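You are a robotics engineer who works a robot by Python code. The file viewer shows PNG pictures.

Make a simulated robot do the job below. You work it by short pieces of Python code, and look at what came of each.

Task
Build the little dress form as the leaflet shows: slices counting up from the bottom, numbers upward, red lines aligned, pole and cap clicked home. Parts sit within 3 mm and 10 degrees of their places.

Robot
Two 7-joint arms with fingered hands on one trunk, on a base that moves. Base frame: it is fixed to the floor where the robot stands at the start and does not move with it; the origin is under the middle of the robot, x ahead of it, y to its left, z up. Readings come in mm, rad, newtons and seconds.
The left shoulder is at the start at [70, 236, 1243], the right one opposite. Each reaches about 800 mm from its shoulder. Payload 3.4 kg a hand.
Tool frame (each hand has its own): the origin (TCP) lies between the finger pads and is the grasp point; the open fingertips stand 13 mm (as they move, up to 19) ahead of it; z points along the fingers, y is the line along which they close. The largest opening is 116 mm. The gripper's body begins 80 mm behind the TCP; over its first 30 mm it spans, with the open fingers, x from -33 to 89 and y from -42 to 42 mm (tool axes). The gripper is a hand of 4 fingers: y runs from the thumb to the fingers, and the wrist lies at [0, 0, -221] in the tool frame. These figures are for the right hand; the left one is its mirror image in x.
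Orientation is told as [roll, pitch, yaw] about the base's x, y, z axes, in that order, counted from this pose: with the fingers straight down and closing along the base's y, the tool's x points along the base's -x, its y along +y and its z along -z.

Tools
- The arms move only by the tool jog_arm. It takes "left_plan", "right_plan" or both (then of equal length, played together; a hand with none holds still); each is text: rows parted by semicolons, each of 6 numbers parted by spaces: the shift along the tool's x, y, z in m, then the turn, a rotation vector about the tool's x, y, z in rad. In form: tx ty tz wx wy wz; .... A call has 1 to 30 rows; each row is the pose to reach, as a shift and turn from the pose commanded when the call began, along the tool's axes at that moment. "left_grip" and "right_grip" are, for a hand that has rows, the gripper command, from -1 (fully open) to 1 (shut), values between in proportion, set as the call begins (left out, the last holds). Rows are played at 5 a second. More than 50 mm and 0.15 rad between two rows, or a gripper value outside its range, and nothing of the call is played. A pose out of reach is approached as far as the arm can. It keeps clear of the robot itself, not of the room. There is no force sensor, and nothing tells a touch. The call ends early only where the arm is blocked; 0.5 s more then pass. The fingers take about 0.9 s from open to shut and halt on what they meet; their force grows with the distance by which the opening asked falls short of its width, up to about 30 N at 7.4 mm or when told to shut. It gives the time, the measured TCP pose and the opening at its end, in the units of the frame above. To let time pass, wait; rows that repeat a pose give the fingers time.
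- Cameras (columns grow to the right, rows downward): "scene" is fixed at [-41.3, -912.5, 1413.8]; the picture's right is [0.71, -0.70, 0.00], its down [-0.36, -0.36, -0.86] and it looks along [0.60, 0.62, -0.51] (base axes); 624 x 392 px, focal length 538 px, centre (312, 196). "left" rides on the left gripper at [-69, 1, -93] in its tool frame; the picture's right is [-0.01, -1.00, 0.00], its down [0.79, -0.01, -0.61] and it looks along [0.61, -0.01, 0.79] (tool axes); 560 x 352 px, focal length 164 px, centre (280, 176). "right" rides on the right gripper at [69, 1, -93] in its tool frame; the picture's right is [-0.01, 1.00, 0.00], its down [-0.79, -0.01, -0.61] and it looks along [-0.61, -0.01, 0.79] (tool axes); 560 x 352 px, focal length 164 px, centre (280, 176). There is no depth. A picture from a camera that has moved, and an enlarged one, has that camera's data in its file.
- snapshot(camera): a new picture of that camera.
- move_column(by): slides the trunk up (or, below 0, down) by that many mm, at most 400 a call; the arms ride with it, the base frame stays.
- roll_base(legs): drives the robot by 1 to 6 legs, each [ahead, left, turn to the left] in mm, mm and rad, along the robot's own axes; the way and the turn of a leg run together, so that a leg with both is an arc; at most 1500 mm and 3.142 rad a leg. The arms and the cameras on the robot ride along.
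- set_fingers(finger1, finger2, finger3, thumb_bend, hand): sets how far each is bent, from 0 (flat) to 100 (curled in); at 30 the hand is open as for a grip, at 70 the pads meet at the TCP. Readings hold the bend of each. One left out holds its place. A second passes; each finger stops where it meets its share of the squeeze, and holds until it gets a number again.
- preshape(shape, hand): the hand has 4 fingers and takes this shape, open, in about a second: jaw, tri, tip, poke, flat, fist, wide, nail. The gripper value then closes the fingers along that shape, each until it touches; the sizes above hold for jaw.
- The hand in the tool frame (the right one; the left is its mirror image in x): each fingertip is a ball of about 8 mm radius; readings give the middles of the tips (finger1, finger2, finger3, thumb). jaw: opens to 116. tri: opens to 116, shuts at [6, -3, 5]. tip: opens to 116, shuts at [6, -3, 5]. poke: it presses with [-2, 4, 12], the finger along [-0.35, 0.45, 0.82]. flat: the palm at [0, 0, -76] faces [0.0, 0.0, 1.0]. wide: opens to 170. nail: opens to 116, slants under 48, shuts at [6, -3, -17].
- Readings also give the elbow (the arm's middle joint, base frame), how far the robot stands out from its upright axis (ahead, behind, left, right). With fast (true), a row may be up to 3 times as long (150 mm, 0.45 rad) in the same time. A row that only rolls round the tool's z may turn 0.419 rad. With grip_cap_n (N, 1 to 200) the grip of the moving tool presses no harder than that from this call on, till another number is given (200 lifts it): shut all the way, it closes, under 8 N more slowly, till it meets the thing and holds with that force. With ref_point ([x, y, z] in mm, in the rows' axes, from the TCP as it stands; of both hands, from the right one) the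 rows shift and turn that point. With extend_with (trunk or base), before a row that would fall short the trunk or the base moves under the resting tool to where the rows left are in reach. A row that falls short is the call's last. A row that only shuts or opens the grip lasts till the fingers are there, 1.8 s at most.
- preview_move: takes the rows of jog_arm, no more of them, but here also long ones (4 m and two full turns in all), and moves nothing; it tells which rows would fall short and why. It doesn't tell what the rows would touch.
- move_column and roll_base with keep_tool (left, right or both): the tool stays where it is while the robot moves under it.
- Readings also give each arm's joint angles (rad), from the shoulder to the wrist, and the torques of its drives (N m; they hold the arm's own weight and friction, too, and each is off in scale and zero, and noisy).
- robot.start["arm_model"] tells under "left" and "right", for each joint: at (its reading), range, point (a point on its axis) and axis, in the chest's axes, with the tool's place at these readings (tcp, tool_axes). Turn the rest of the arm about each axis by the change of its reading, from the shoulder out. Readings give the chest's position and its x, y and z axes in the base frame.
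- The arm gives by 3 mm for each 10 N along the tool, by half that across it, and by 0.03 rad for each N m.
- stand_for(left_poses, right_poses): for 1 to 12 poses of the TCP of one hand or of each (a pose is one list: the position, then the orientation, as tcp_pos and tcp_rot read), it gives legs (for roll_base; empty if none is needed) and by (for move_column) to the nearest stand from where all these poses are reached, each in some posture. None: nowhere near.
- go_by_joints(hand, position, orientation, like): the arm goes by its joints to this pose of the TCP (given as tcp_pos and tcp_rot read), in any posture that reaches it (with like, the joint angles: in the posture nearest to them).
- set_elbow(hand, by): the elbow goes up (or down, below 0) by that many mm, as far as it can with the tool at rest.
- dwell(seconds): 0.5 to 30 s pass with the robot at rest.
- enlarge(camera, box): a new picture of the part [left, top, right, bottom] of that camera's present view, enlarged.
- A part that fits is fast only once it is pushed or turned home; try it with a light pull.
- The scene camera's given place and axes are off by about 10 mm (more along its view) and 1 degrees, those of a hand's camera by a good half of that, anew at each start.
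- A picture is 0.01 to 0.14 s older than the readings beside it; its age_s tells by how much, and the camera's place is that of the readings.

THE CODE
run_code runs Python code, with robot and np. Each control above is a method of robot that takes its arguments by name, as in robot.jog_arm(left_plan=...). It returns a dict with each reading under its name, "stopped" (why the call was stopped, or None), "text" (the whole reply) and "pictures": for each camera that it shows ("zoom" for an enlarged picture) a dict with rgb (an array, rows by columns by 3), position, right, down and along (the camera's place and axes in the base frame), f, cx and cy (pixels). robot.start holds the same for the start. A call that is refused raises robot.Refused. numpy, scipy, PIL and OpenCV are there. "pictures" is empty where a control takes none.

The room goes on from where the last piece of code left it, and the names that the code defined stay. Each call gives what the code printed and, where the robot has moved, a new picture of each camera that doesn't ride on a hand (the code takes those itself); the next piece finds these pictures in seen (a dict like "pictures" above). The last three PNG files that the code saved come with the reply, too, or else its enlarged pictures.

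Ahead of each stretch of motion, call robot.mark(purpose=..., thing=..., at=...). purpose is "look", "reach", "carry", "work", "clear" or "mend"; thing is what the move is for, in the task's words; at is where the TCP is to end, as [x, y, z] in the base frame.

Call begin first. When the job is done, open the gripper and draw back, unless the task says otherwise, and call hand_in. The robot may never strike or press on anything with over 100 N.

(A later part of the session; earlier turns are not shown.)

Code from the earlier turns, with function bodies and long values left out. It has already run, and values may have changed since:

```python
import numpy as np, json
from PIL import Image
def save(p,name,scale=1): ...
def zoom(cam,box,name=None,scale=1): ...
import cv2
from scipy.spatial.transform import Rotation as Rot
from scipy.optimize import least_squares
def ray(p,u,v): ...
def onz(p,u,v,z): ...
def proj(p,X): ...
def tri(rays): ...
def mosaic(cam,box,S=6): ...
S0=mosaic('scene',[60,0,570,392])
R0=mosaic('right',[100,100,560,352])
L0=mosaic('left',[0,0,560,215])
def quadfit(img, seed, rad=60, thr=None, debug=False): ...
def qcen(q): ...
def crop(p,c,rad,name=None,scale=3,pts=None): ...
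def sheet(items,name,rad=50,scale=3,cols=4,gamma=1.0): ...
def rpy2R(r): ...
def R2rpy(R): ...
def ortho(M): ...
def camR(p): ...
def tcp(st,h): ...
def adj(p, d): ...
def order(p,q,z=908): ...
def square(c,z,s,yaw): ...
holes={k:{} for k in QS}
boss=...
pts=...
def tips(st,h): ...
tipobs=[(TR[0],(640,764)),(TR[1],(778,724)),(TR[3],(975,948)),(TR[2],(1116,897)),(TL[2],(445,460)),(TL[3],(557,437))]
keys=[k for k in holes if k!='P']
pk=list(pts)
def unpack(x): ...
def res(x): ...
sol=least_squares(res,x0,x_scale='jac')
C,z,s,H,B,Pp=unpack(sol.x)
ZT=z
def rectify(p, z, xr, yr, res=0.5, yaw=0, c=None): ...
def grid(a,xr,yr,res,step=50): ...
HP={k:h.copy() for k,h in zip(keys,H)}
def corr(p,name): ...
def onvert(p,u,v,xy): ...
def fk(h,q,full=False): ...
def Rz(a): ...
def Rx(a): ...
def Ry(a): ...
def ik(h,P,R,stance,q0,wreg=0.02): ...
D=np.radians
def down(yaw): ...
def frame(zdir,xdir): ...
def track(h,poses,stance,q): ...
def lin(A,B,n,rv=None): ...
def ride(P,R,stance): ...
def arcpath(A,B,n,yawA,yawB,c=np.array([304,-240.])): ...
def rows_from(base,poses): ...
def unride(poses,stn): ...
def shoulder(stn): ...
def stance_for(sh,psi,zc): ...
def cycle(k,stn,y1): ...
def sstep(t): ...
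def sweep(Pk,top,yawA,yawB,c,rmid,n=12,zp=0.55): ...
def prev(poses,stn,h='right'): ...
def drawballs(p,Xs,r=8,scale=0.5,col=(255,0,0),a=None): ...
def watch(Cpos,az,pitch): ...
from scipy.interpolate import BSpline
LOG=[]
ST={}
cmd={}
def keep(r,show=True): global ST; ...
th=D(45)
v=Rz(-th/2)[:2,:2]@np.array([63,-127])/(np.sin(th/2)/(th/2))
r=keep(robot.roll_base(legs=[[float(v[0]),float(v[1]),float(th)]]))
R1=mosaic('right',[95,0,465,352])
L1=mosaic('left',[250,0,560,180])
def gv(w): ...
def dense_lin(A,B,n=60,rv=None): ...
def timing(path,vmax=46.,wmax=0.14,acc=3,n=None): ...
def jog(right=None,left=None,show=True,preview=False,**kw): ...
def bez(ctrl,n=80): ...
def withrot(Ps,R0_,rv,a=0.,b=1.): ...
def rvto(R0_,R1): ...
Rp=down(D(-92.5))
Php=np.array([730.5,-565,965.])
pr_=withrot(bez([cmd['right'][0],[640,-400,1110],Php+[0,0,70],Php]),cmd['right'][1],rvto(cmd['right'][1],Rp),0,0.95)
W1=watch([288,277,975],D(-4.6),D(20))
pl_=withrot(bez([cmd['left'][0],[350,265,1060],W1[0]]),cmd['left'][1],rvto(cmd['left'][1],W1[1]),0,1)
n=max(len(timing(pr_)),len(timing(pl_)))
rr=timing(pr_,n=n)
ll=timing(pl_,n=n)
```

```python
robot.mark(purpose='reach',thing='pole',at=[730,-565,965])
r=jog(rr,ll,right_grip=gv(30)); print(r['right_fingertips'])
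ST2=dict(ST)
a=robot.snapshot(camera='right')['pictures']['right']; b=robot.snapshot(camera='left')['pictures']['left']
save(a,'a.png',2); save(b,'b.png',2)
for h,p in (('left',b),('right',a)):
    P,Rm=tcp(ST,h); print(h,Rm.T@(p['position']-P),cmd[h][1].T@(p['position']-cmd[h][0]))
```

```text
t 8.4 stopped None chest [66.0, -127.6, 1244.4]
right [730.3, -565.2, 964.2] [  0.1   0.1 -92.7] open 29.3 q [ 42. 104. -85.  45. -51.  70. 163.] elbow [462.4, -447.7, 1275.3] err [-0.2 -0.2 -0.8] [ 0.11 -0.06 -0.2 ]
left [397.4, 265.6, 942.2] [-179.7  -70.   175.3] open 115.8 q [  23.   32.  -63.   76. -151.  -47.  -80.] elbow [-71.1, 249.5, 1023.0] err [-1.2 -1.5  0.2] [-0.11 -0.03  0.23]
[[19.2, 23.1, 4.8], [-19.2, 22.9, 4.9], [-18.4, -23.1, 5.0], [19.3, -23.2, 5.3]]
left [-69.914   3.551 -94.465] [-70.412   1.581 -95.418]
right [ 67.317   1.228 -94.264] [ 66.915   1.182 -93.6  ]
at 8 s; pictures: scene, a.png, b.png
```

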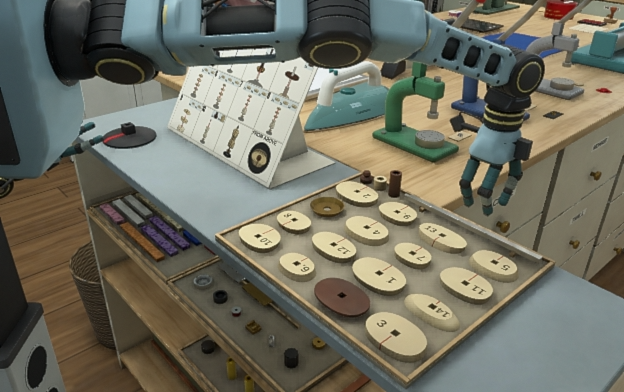

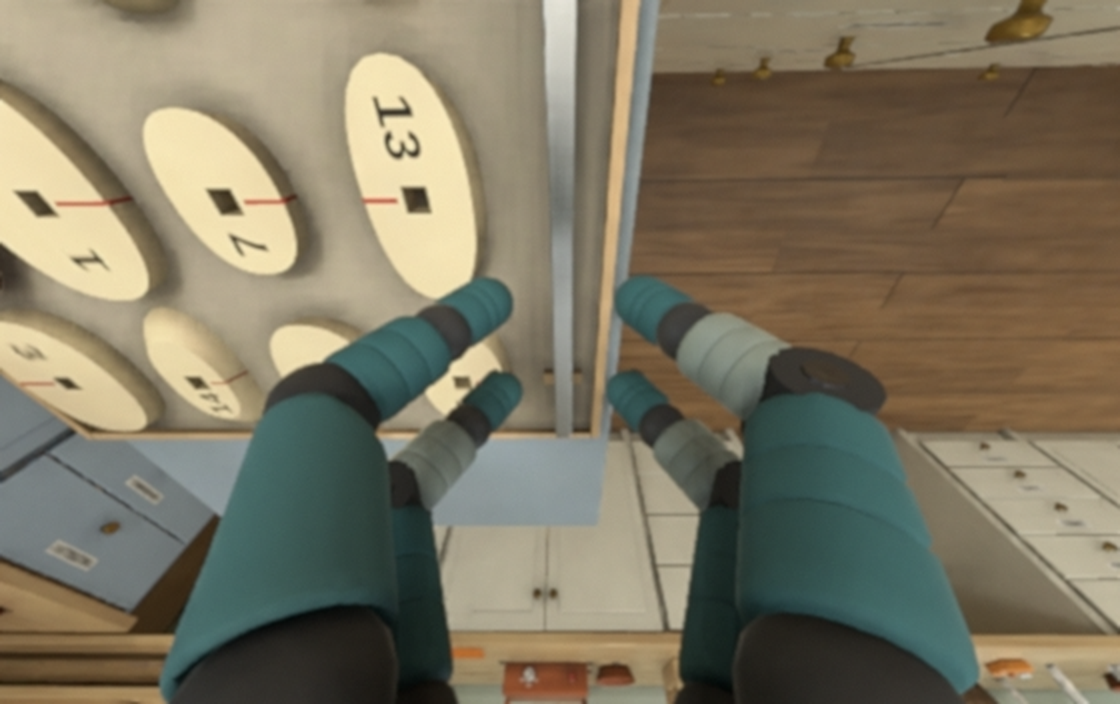

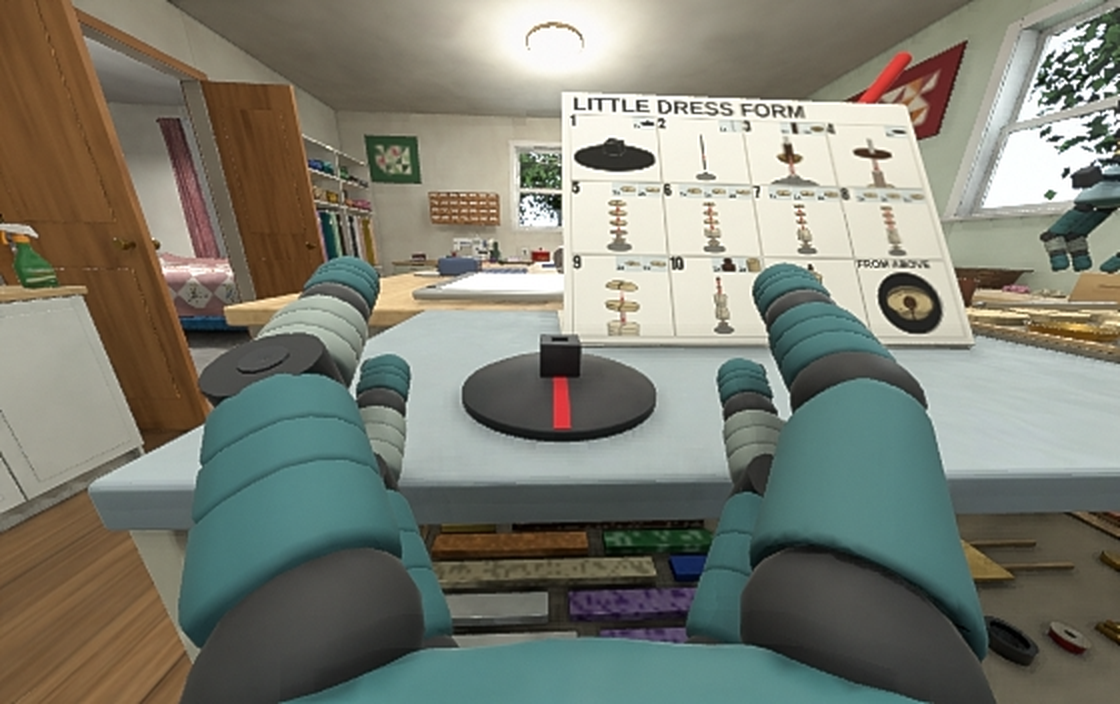

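```python
R2=mosaic('right',[0,0,370,230]); L2=mosaic('left',[225,140,335,225])
MR=sol.x[6:12].copy(); ML=sol.x[12:18].copy(); MS=sol.x[:6].copy()
def findholes(p,ks,rad=None):
    out={}
    for k in ks:
        X=np.r_[HP[k][:2],ZT]
        if (X-p['position'])@p['along']<20: continue
        c=proj(p,X); sq=proj(p,square(HP[k][:2],ZT,10.7,HP[k][2])); r=int(np.abs(sq-c).max()*1.9+8)
        Hh,Ww=p['rgb'].shape[:2]
        if not(r/2<c[0]<Ww-r/2 and r/2<c[1]<Hh-r/2): continue
        try: q=quadfit(p['rgb'],c,rad=r)
        except Exception as e: continue
        if q is None: continue
        q=order(p,q,ZT); e=q-sq
        if np.abs(e-e.mean(0)).max()<0.12*r and np.abs(e.mean(0)).max()<0.5*r: out[k]=q
    return out
h1=findholes(adj(R1,MR),keys); h2=findholes(adj(R2,MR),keys)
for nm,p,hh in (('R1',R1,h1),('R2',R2,h2)):
    pc=adj(p,MR)
    for k,q in hh.items():
        W=np.array([onz(pc,*c,ZT) for c in q]); print(nm,k,(W.mean(0)[:2]-HP[k][:2]).round(1),np.linalg.norm(W-np.roll(W,1,0),axis=1).round(2))
sheet([(L2,(330,210))],'a.png',rad=90,scale=5,cols=1,gamma=0.55)
sheet([(R2,(1690,1270)),(R2,(1685,100))],'b.png',rad=100,scale=4,cols=2)
```

```text
R1 2 [ 0. -2.] [10.69 10.6  10.71 10.66]
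R2 1 [-0.2  4.4] [10.78 10.83 10.87 10.83]
R2 7 [-0.1  4.4] [10.85 10.85 10.79 10.85]
R2 13 [-0.2  4.3] [10.87 10.85 10.77 10.85]
R2 3 [0.1 4.6] [10.89 10.87 10.77 10.94]
R2 14 [0.1 4.6] [10.87 10.87 10.72 10.94]
at 8 s; pictures: a.png, b.png
```

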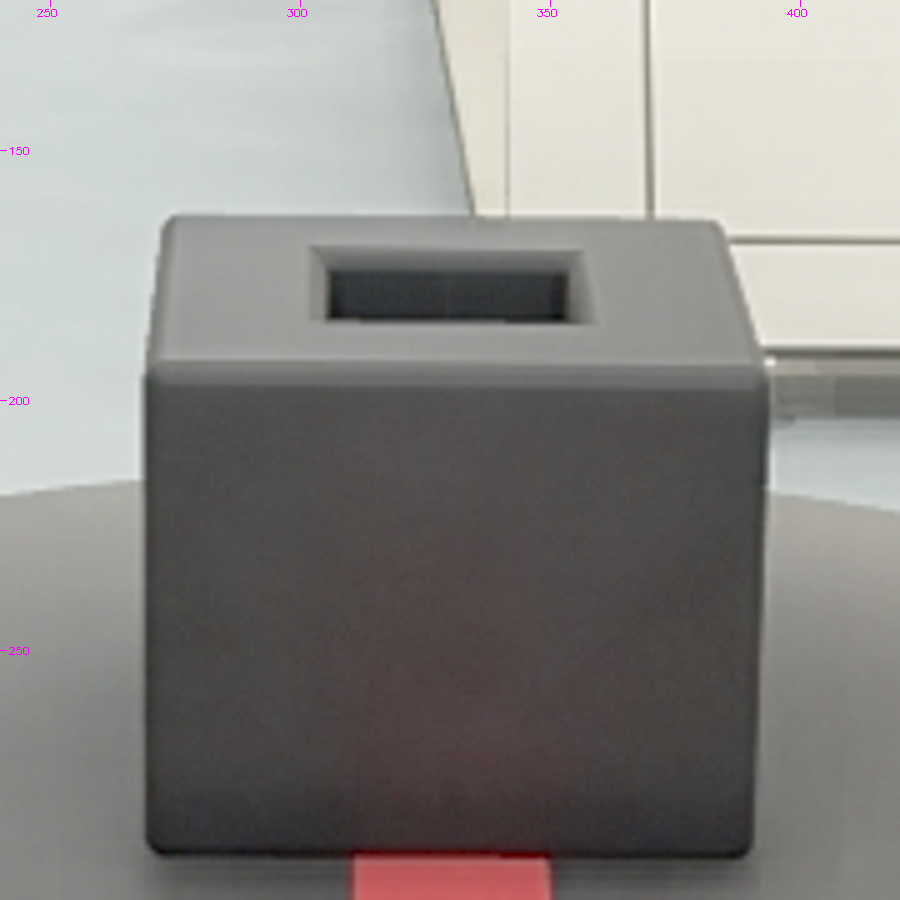

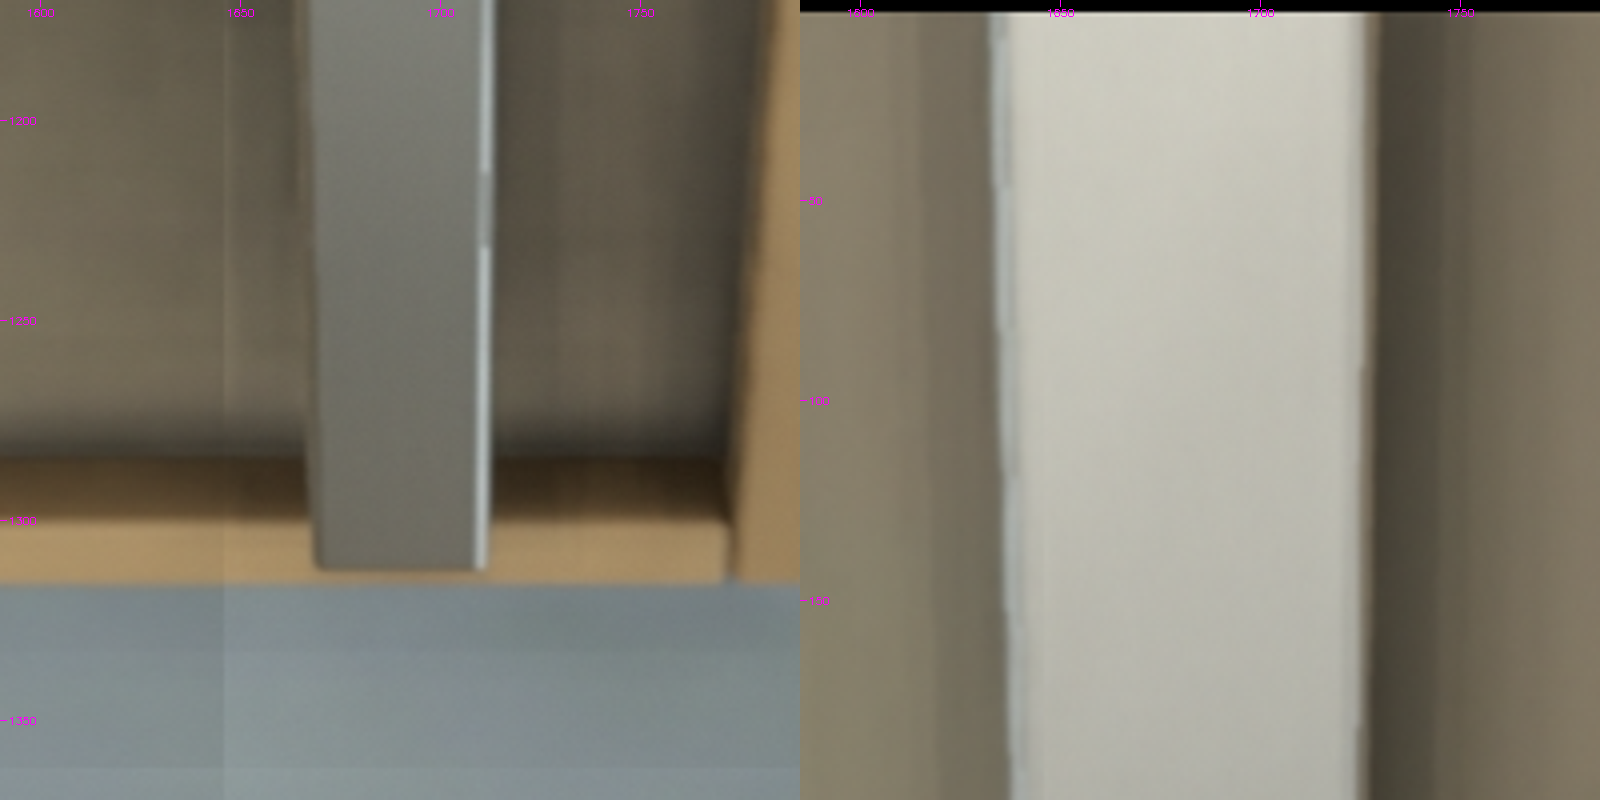

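```python
def meta(p): return {k:v for k,v in p.items() if k!='rgb'}
VIEWS={'S':('scene',meta(S0)),'R':('right',meta(R0)),'L':('left',meta(L0)),'R1':('right',meta(R1)),'R2':('right',meta(R2)),'L2':('left',meta(L2))}
for k,q in h1.items(): holes[k]['R1']=q
for k,q in h2.items(): holes[k]['R2']=q
pts['boss']={n:qcen(q) for n,q in boss.items()}
pts['boss']['L2']=qcen(np.array([(308,245),(586,249),(598,325),(308,321)])/5+[240,120])
pts['foot']={'S':((2876+2893.5)/2,(1554.5+1541)/2),'R2':(1690,1312)}
PT={k:X.copy() for k,X in zip(pk,Pp)}; PT['boss']=B[:3].copy(); PT['foot']=np.array([725.4,-681.4,903.3])
HS=10.7
def BA(verbose=True,sp=0.6,sr=0.0015):
    global MS,MR,ML,ZT,HS,VN,CAM
    vs=[n for n in VIEWS if VIEWS[n][0]!='scene']; pk=list(pts); ks=keys
    o1=18;o2=o1+6*len(vs);o3=o2+2;o4=o3+3*len(ks)
    def un(x):
        M={'scene':x[0:6],'right':x[6:12],'left':x[12:18]}; C={}
        for n,(cam,m) in VIEWS.items():
            d=M[cam]+(x[o1+6*vs.index(n):o1+6*vs.index(n)+6] if n in vs else 0); C[n]=adj(m,d)
        return C,x[o2],x[o2+1],x[o3:o4].reshape(-1,3),x[o4:].reshape(-1,3)
    def f(x):
        C,z,s,H,Pp=un(x); r=[x[:18]/np.array([10,10,15,.017,.017,.017]+[5,5,8,.01,.01,.01]*2),x[o1:o2]/np.tile([sp]*3+[sr]*3,len(vs))]
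        for k,h in zip(ks,H):
            sq=square(h[:2],z,s,h[2])
            for n,q in holes[k].items():
                e=proj(C[n],sq)-q; m=e.mean(0); r+=[m/0.4,(e-m).ravel()/0.8]
        for k,X in zip(pk,Pp):
            for n,q in pts[k].items(): r.append((proj(C[n],X)-q)/1.0)
        r.append([(Pp[0,2]-Pp[1,2])/0.5])
        for X,q in tipobs: r.append((proj(C['S'],X)-q)/7)
        return np.concatenate(r)
    x0=np.r_[MS,MR,ML,np.zeros(6*len(vs)),ZT,HS,np.ravel([HP[k] for k in ks]),np.ravel([PT[k] for k in pk])]
    s_=least_squares(f,x0,x_scale='jac'); x=s_.x; CAM,ZT,HS,H,Pp=un(x); MS,MR,ML=x[:6],x[6:12],x[12:18]
    for k,h in zip(ks,H): HP[k]=h.copy()
    for k,X in zip(pk,Pp): PT[k]=X.copy()
    sd=np.sqrt(np.diag(np.linalg.inv(s_.jac.T@s_.jac)))
    if verbose:
        print('rms',np.sqrt(np.mean(s_.fun**2)),'ZT',ZT,sd[o2],'HS',HS); print(x[:18].reshape(3,6)); print('sd',sd[:18].reshape(3,6))
        for i,n in enumerate(vs): print(n,x[o1+6*i:o1+6*i+6])
        print({k:tuple(np.r_[HP[k][:2],np.degrees(HP[k][2])].round(1).tolist()) for k in ks})
        for i,k in enumerate(pk): print(k,PT[k].round(1),sd[o4+3*i:o4+3*i+3].round(1))
BA()
def full(n,p): return dict(CAM[n],rgb=p['rgb'])
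pc=full('R2',R2); zp=PT['foot'][2]
print([onz(pc,u,v,zp) for u,v in ((1632.5,10),(1729.5,10),(1668,1310),(1712,1310),(1797,1150),(1772,1300))], onz(pc,1784,1185,zp-10.5))
a=drawballs(pc,tips(ST2,'right')); Image.fromarray(a[350:690,600:1100]).resize((1500,1020)).save('a.png')
```

```text
rms 0.31630194893122154 ZT 899.9116305360941 0.655734170599786 HS 10.733074128139958
[[ 4.812  0.815 -7.306  0.017  0.008 -0.013]
 [-0.535 -4.638  9.866  0.01  -0.008 -0.003]
 [-1.129  0.604  7.325 -0.002  0.008 -0.004]]
sd [[1.451 0.907 1.406 0.001 0.002 0.001]
 [0.64  0.707 0.617 0.001 0.002 0.002]
 [1.243 0.93  1.328 0.003 0.002 0.002]]
R [-0.044 -0.337  0.07   0.001 -0.001 -0.   ]
L [ 0.148 -0.11   0.035  0.     0.    -0.   ]
R1 [ 0.225  0.043  0.146 -0.     0.001  0.   ]
R2 [-0.189  0.227 -0.161 -0.001  0.    -0.   ]
L2 [-0.165  0.119  0.006 -0.    -0.    -0.   ]
{10: (435.6, -312.0, -2.8), 8: (517.0, -315.7, -2.7), 2: (680.1, -323.2, -2.7), 6: (430.9, -414.4, -2.8), 12: (512.3, -418.1, -2.6), 4: (593.8, -421.9, -2.4), 9: (675.3, -425.7, -2.4), 1: (507.6, -520.6, -2.5), 7: (589.1, -524.4, -2.5), 13: (670.5, -528.1, -2.7), 3: (421.3, -619.3, -2.6), 14: (502.8, -623.0, -2.8), 11: (584.3, -626.8, -2.4), 5: (665.8, -630.6, -2.7)}
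trayNL [ 390.3 -249.1  893.1] [0.6 0.7 0.7]
trayNR [ 370.8 -677.4  893.4] [0.6 0.7 0.7]
leafFR [ 580.7 -163.2  891.6] [1.2 1.1 1.1]
leafBR [ 769.2 -180.6  883.1] [1.6 1.3 1.1]
sleeve [ 739.  -369.8  937.9] [1.1 0.8 0.9]
neck [ 740.7 -331.7  909.4] [1.2 0.9 0.9]
dish [ 598.2 -319.8  892.1] [0.9 0.8 0.9]
boss [498.7 259.2 916.4] [1.5 1.4 0.7]
foot [ 724.6 -679.3  904.5] [0.8 0.8 0.7]
[array([ 729.221, -474.501,  904.458]), array([ 739.071, -475.08 ,  904.458]), array([ 719.662, -678.289,  904.458]), array([ 729.571, -678.756,  904.458]), array([ 748.027, -631.237,  904.458]), array([ 743.071, -675.948,  904.458])] [ 746.402 -650.824  893.958]
at 8 s; pictures: a.png
```

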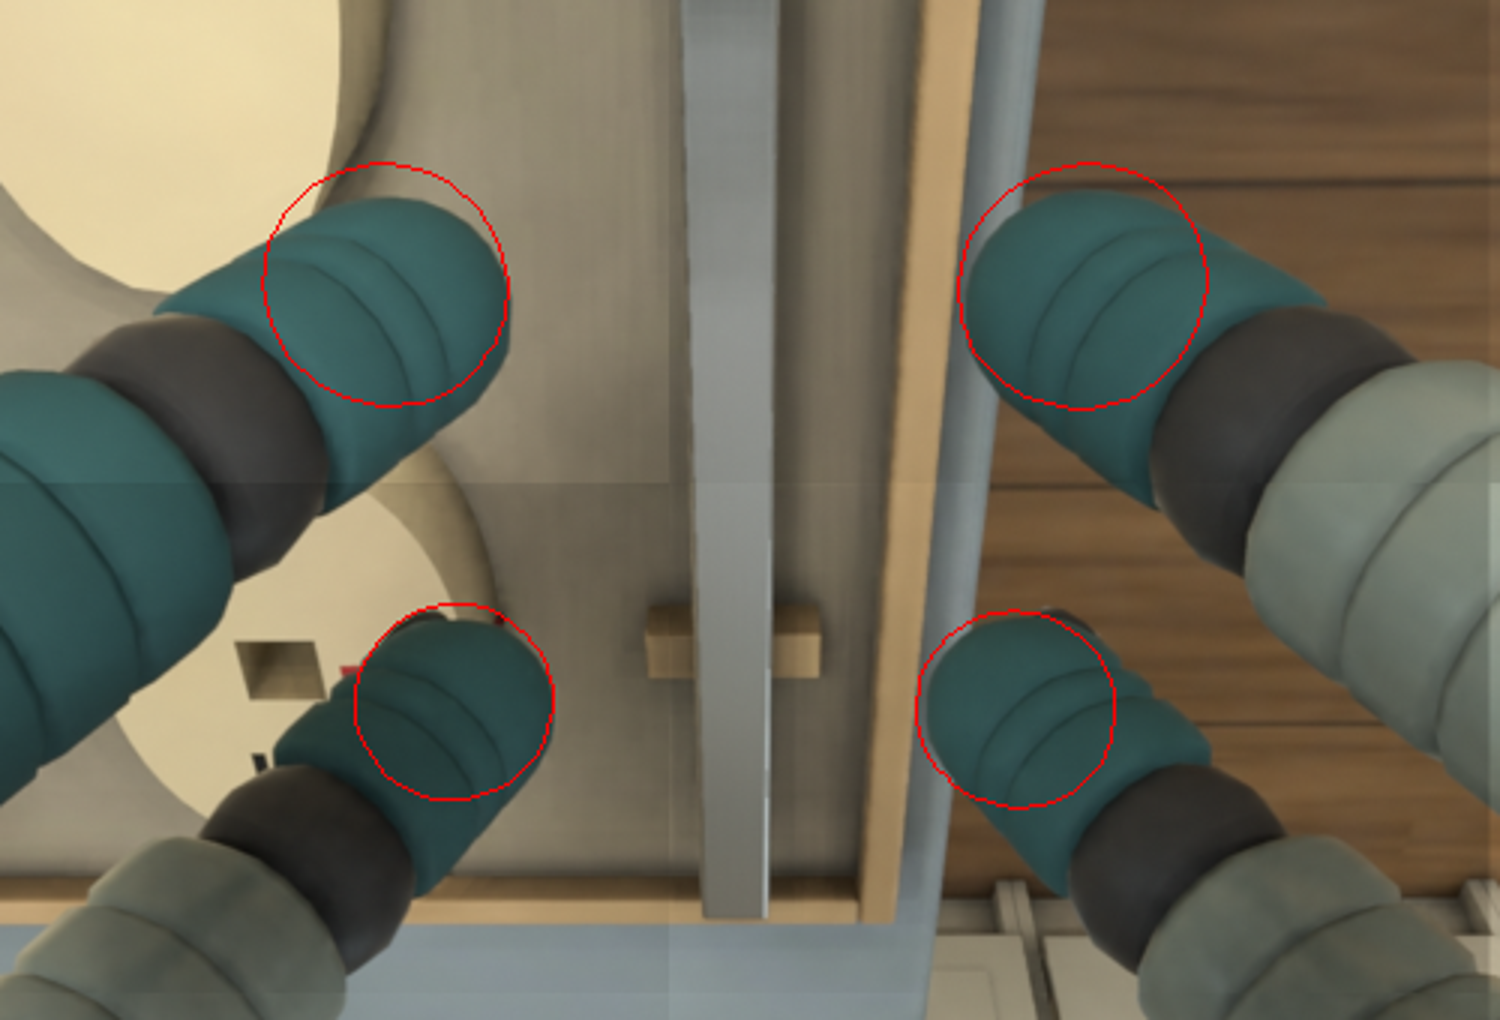

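```python
def line(h,P,R=None,vmax=40.,acc=2,n=None):
    A=cmd[h]; return timing(dense_lin(A,(np.array(P,float),A[1] if R is None else R),30),vmax=vmax,acc=acc,n=n)
robot.mark(purpose='reach',thing='pole',at=[730,-565,907])
r=jog(line('right',[730.1,-565,907.3],down(D(-92.6)),vmax=25),right_grip=gv(19)); print(r['right_fingertips'])
a=zoom('scene',[440,185,544,250.3],'a.png',2)
b=zoom('right',[210,120,350,208],'b.png',2)
```

```text
t 9.7 stopped None chest [66.1, -127.6, 1244.4]
right [728.8, -566.3, 907.3] [  0.    0.2 -92.6] open 19.4 q [ 41.  96. -95.  38. -40.  64. 158.] elbow [479.4, -434.2, 1243.5] err [-1.3 -1.3  0. ] [ 0.23 -0.01  0.01]
left [397.4, 265.4, 941.8] [-179.7  -70.   175.3] open 115.8 q [  23.   32.  -63.   76. -151.  -47.  -80.] elbow [-70.6, 250.9, 1023.2] err [-1.2 -1.7 -0.2] [-0.11 -0.03  0.23]
[[19.6, 18.0, 5.0], [-19.4, 17.2, 5.4], [-18.0, -17.7, 5.0], [19.3, -17.3, 4.4]]
at 10 s; pictures: scene, a.png, b.png
```

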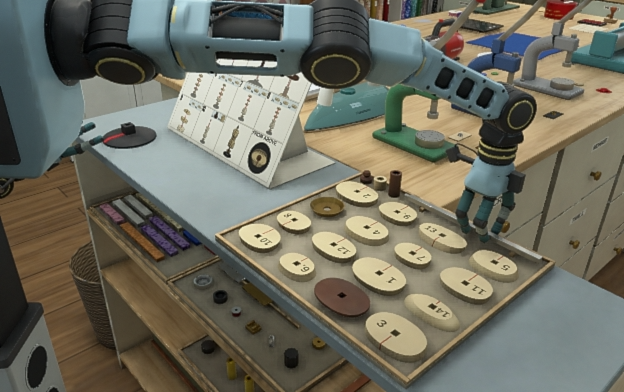

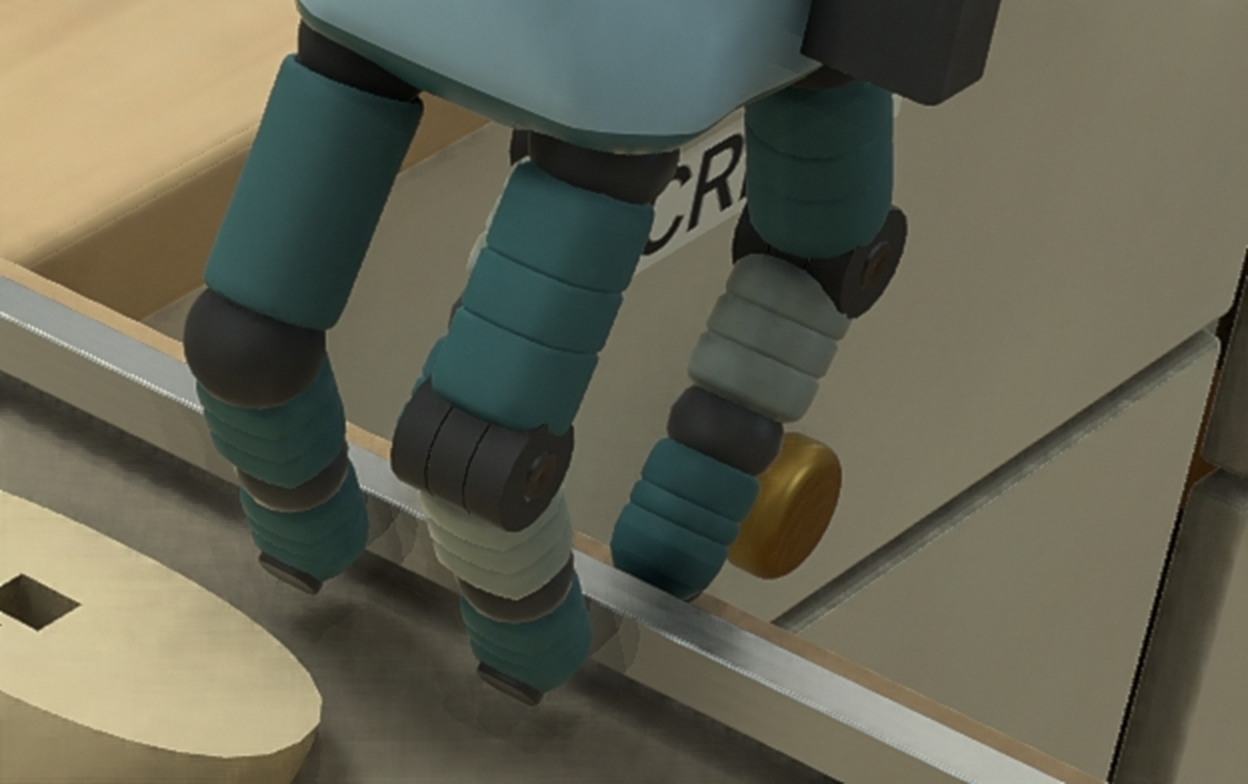

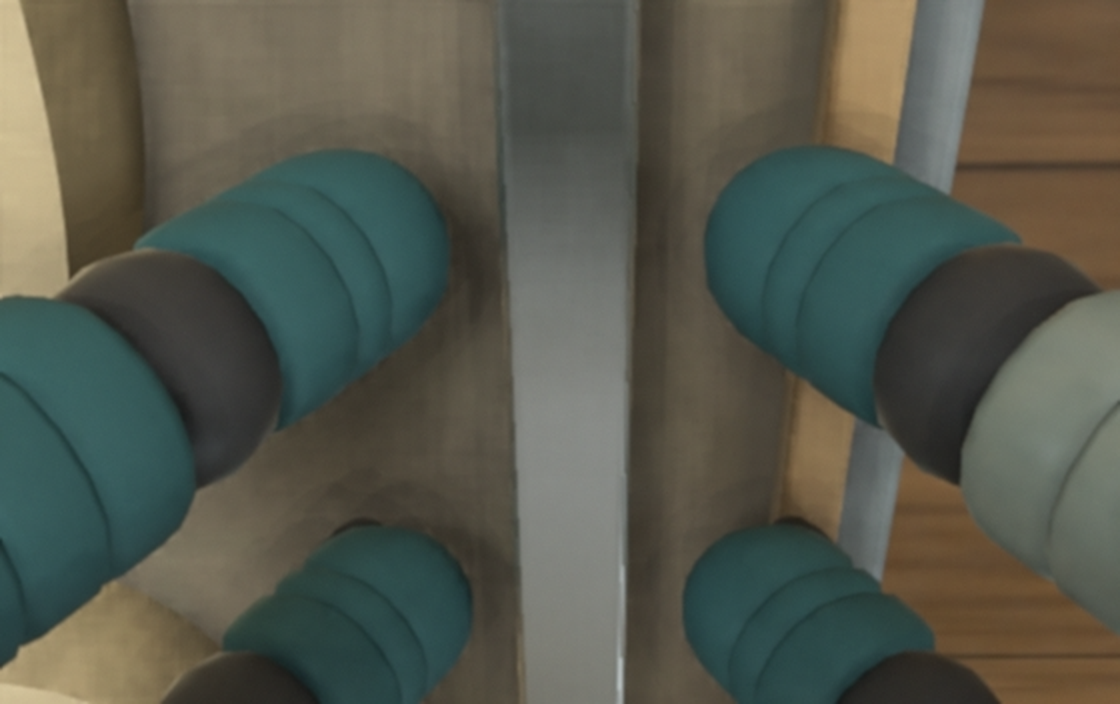

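```python
def cor(p,cam=None):
    return adj(p,{'scene':MS,'right':MR,'left':ML}[cam or p['cam']])
def drawline(a,p,Xs,scale,col=(0,255,0),closed=False):
    cv2.polylines(a,[np.round((proj(p,np.array(Xs,float))*scale-0.5)*8).astype(np.int32)],closed,col,1,cv2.LINE_AA,3); return a
sa=cor(a,'scene'); sb=cor(b,'right'); T=tips(ST,'right'); print(T)
A=cv2.resize(sa['rgb'],None,fx=2,fy=2,interpolation=cv2.INTER_CUBIC); A=drawballs(sa,T,scale=2,a=A)
Bq=cv2.resize(sb['rgb'],None,fx=2,fy=2,interpolation=cv2.INTER_CUBIC); Bq=drawballs(sb,T,scale=2,a=Bq)
for dx,zz in ((-5,904.5),(5,904.5),(-5,894.5)):
    A=drawline(A,sa,[[724.6+dx,-678.5,zz],[734.15+dx,-474.8,zz]],2)
    if zz>900: Bq=drawline(Bq,sb,[[727+dx,-627.3,zz],[731.8+dx,-525,zz]],2)
Image.fromarray(A).save('a.png');Image.fromarray(Bq).save('b.png')
print(sb['position'],[onz(sb,u/2,v/2,903.8) for u,v in ((497,20),(639,20),(521,690),(625,690))])
```

```text
[[ 747.668 -547.514  902.378]
 [ 745.107 -586.436  901.822]
 [ 710.306 -583.462  902.228]
 [ 712.391 -546.221  902.977]]
[ 734.032 -502.13   990.137] [array([ 727.439, -530.707,  903.8  ]), array([ 736.794, -531.221,  903.8  ]), array([ 724.203, -594.429,  903.8  ]), array([ 734.065, -594.905,  903.8  ])]
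at 10 s; pictures: a.png, b.png
```

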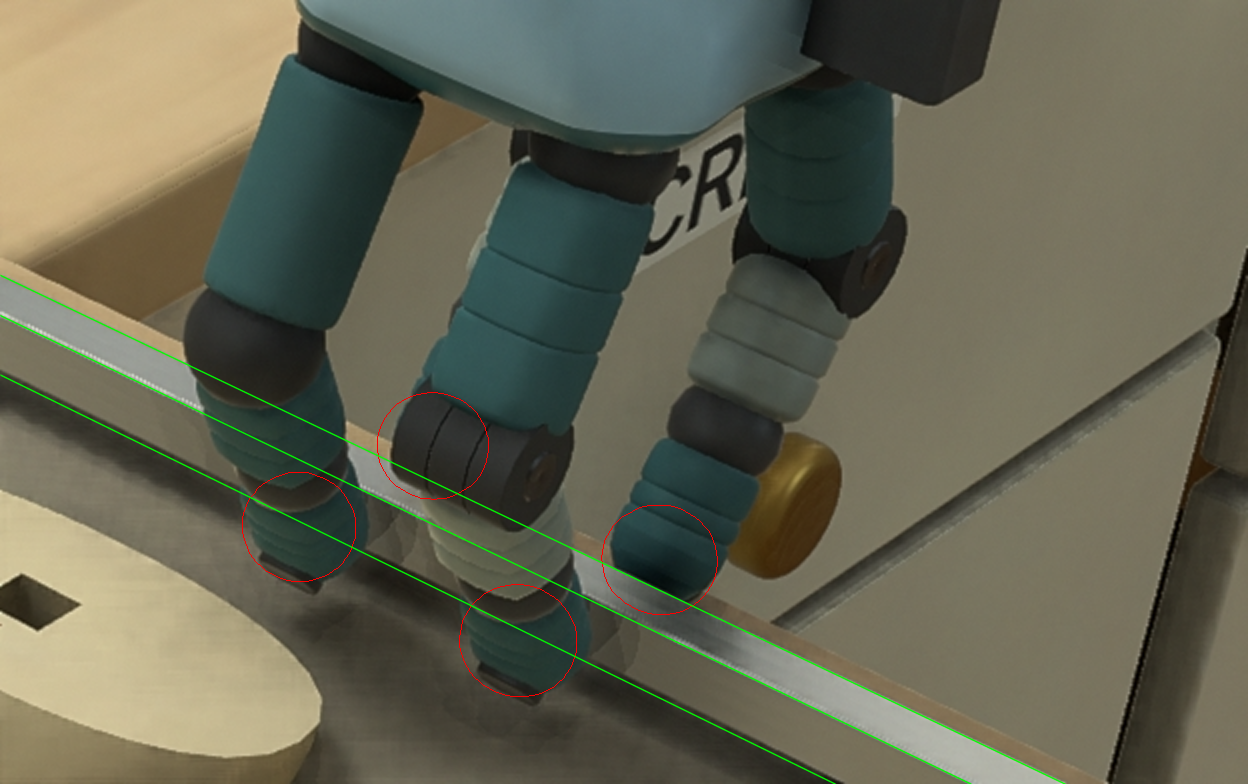

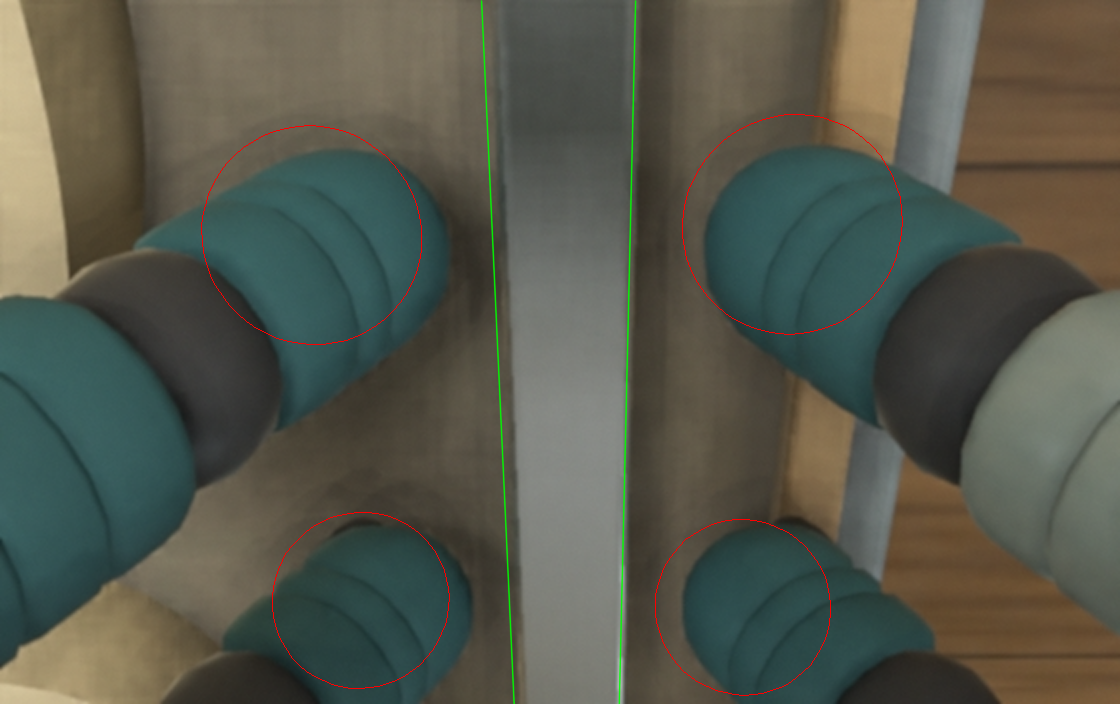

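```python
r=jog([cmd['right']],right_grip=1.0); print(r['right_fingertips'])
b=zoom('right',[210,120,350,208],'b.png',2)
l0=full('L',L0); l2=full('L2',L2); zb=PT['boss'][2]
def redline(p,z,c,yaw,r0,r1,wid=10,res=0.1):
    a=rectify(p,z,(r0,r1),(-wid,wid),res,yaw,c).astype(float)
    red=np.clip((a[...,0]-a[...,1])-25,0,60)
    ys=wid-res/2-np.arange(red.shape[1])*res; xs=r1-res/2-np.arange(red.shape[0])*res
    ok=red.sum(1)>200; m=(red@ys)[ok]/red.sum(1)[ok]; k=np.polyfit(xs[ok],m,1)
    return np.degrees(yaw+np.arctan(k[0])),k[1],ok.mean()
for zz in (894,896,898): print(zz,redline(l0,zz,PT['boss'][:2],D(175.4),16,42),redline(l2,zz,PT['boss'][:2],D(175.4),16,42),redline(full('S',S0),zz,PT['boss'][:2],D(175.4),18,42))
W=np.array([onz(l2,*(np.array(q)/5+[240,120]),zb-0.7) for q in ((162,225),(724,229),(769,374),(145,372))]); print(W, np.degrees(np.arctan2(*((W[0]+W[1])-(W[2]+W[3]))[[1,0]])),np.degrees(np.arctan2(*((W[0]+W[3])-(W[2]+W[1]))[[1,0]])))
```

```text
t 10.9 stopped None chest [66.5, -127.8, 1244.4]
right [730.5, -567.4, 907.5] [  0.    0.1 -92.5] open 7.4 q [ 41.  96. -95.  39. -41.  64. 158.] elbow [479.4, -434.2, 1243.5] err [ 0.4 -2.4  0.2] [ 0.11 -0.01  0.07]
left [397.7, 265.2, 941.8] [-179.7  -70.   175.3] open 115.8 q [  23.   32.  -63.   76. -151.  -47.  -80.] elbow [-70.6, 250.9, 1023.2] err [-0.9 -1.9 -0.2] [-0.11 -0.03  0.23]
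[[19.2, 10.0, 3.5], [-19.1, 9.9, 3.7], [-19.4, -8.4, 3.4], [18.8, -8.6, 3.2]]
894 (np.float64(178.76211501042627), np.float64(-1.6662937761550076), np.float64(1.0)) (np.float64(176.14345313376407), np.float64(0.08469928434609143), np.float64(1.0)) (np.float64(183.76993525706686), np.float64(-4.51597855077235), np.float64(1.0))
896 (np.float64(178.76423209592647), np.float64(-0.2662978743537556), np.float64(1.0)) (np.float64(176.04914376050237), np.float64(0.0007994849677157101), np.float64(1.0)) (np.float64(182.92448666786328), np.float64(0.2923178634803946), np.float64(1.0))
898 (np.float64(178.766758566203), np.float64(1.133394129823343), np.float64(1.0)) (np.float64(175.92704414555817), np.float64(-0.05962442630077747), np.float64(0.823076923076923)) (np.float64(179.04361605168833), np.float64(5.119774884682156), np.float64(1.0))
[[512.218 271.318 915.701]
 [510.59  245.399 915.701]
 [486.627 246.946 915.701]
 [487.97  272.834 915.701]] -3.6359641149916366 86.71755930985788
at 11 s; pictures: scene, b.png
```

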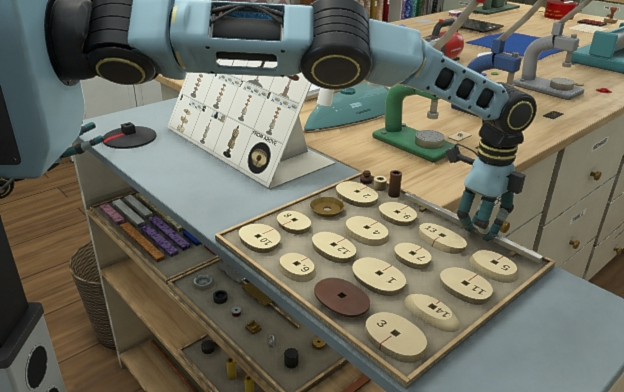

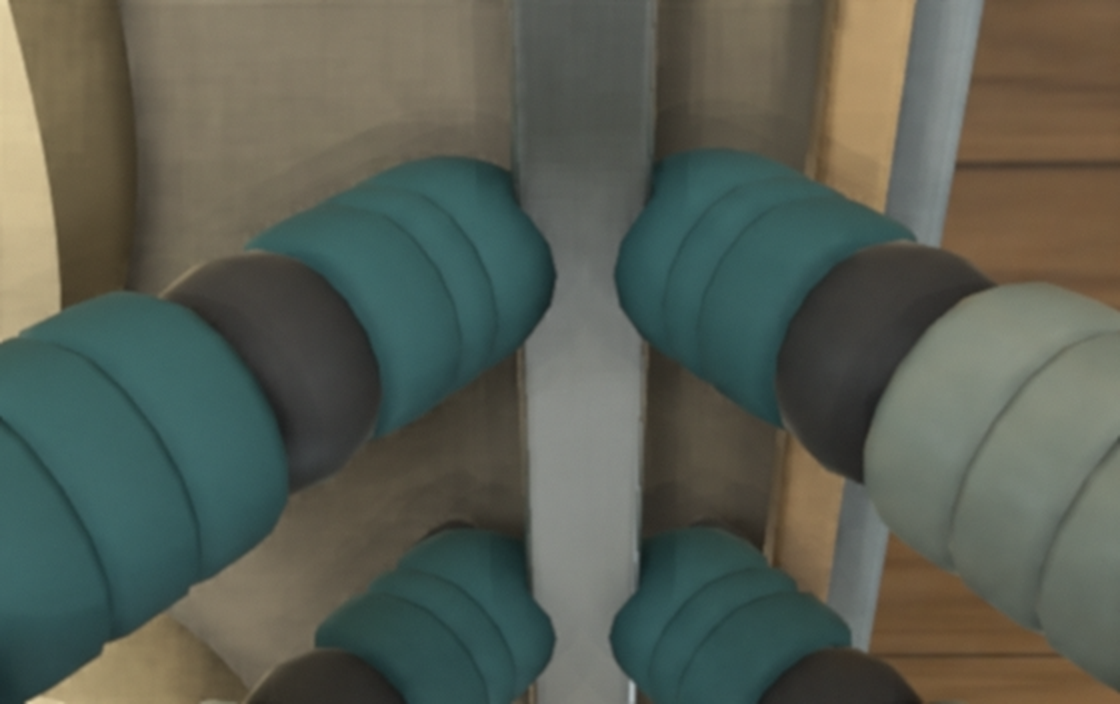

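```python
robot.mark(purpose='reach',thing='pole',at=[730,-565,905])
P,R=cmd['right']
r=jog([(P,R),(P+[0,0,-0.8],R),(P+[0,0,-2.5],R)],right_grip=gv(13.5)); print(r['right_fingertips'])
a=zoom('right',[210,120,350,208],'a.png',2)
r=jog([cmd['right']],right_grip=1.0); print(r['right_fingertips'])
b=zoom('right',[210,120,350,208],'b.png',2); print(cor(a,'right')['position'],cor(b,'right')['position'])
c=zoom('scene',[440,185,544,250.3],'c.png',2)
```

```text
t 12.4 stopped None chest [66.1, -127.5, 1244.4]
right [730.3, -567.4, 905.6] [  0.    0.2 -92.5] open 12.0 q [ 41.  95. -96.  37. -40.  64. 158.] elbow [480.2, -430.4, 1240.7] err [ 0.2 -2.4  0.8] [ 0.23 -0.01  0.07]
left [397.5, 265.4, 941.7] [-179.7  -70.   175.3] open 115.8 q [  23.   32.  -63.   76. -151.  -47.  -80.] elbow [-70.6, 250.9, 1023.2] err [-1.1 -1.7 -0.3] [-0.09  0.02  0.17]
[[19.1, 13.5, 4.1], [-18.5, 13.9, 4.3], [-19.4, -11.8, 3.7], [19.2, -12.4, 3.7]]
t 13.4 stopped None chest [66.5, -127.7, 1244.3]
right [731.5, -567.2, 903.7] [  0.    0.1 -92.5] open 9.4 q [ 41.  95. -96.  37. -40.  64. 158.] elbow [480.2, -430.4, 1240.7] err [ 1.4 -2.2 -1.1] [ 0.11 -0.01  0.07]
left [397.7, 265.3, 941.7] [-179.9  -70.1  175.4] open 115.8 q [  23.   32.  -63.   76. -151.  -47.  -80.] elbow [-70.6, 250.9, 1023.2] err [-0.9 -1.8 -0.3] [-0.04  0.13  0.12]
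[[19.7, 9.7, 4.4], [-19.1, 10.0, 3.8], [-19.0, -8.8, 3.0], [19.1, -8.6, 3.1]]
[ 734.349 -502.232  986.836] [ 735.549 -501.831  987.436]
at 13 s; pictures: scene, a.png, b.png, c.png
```

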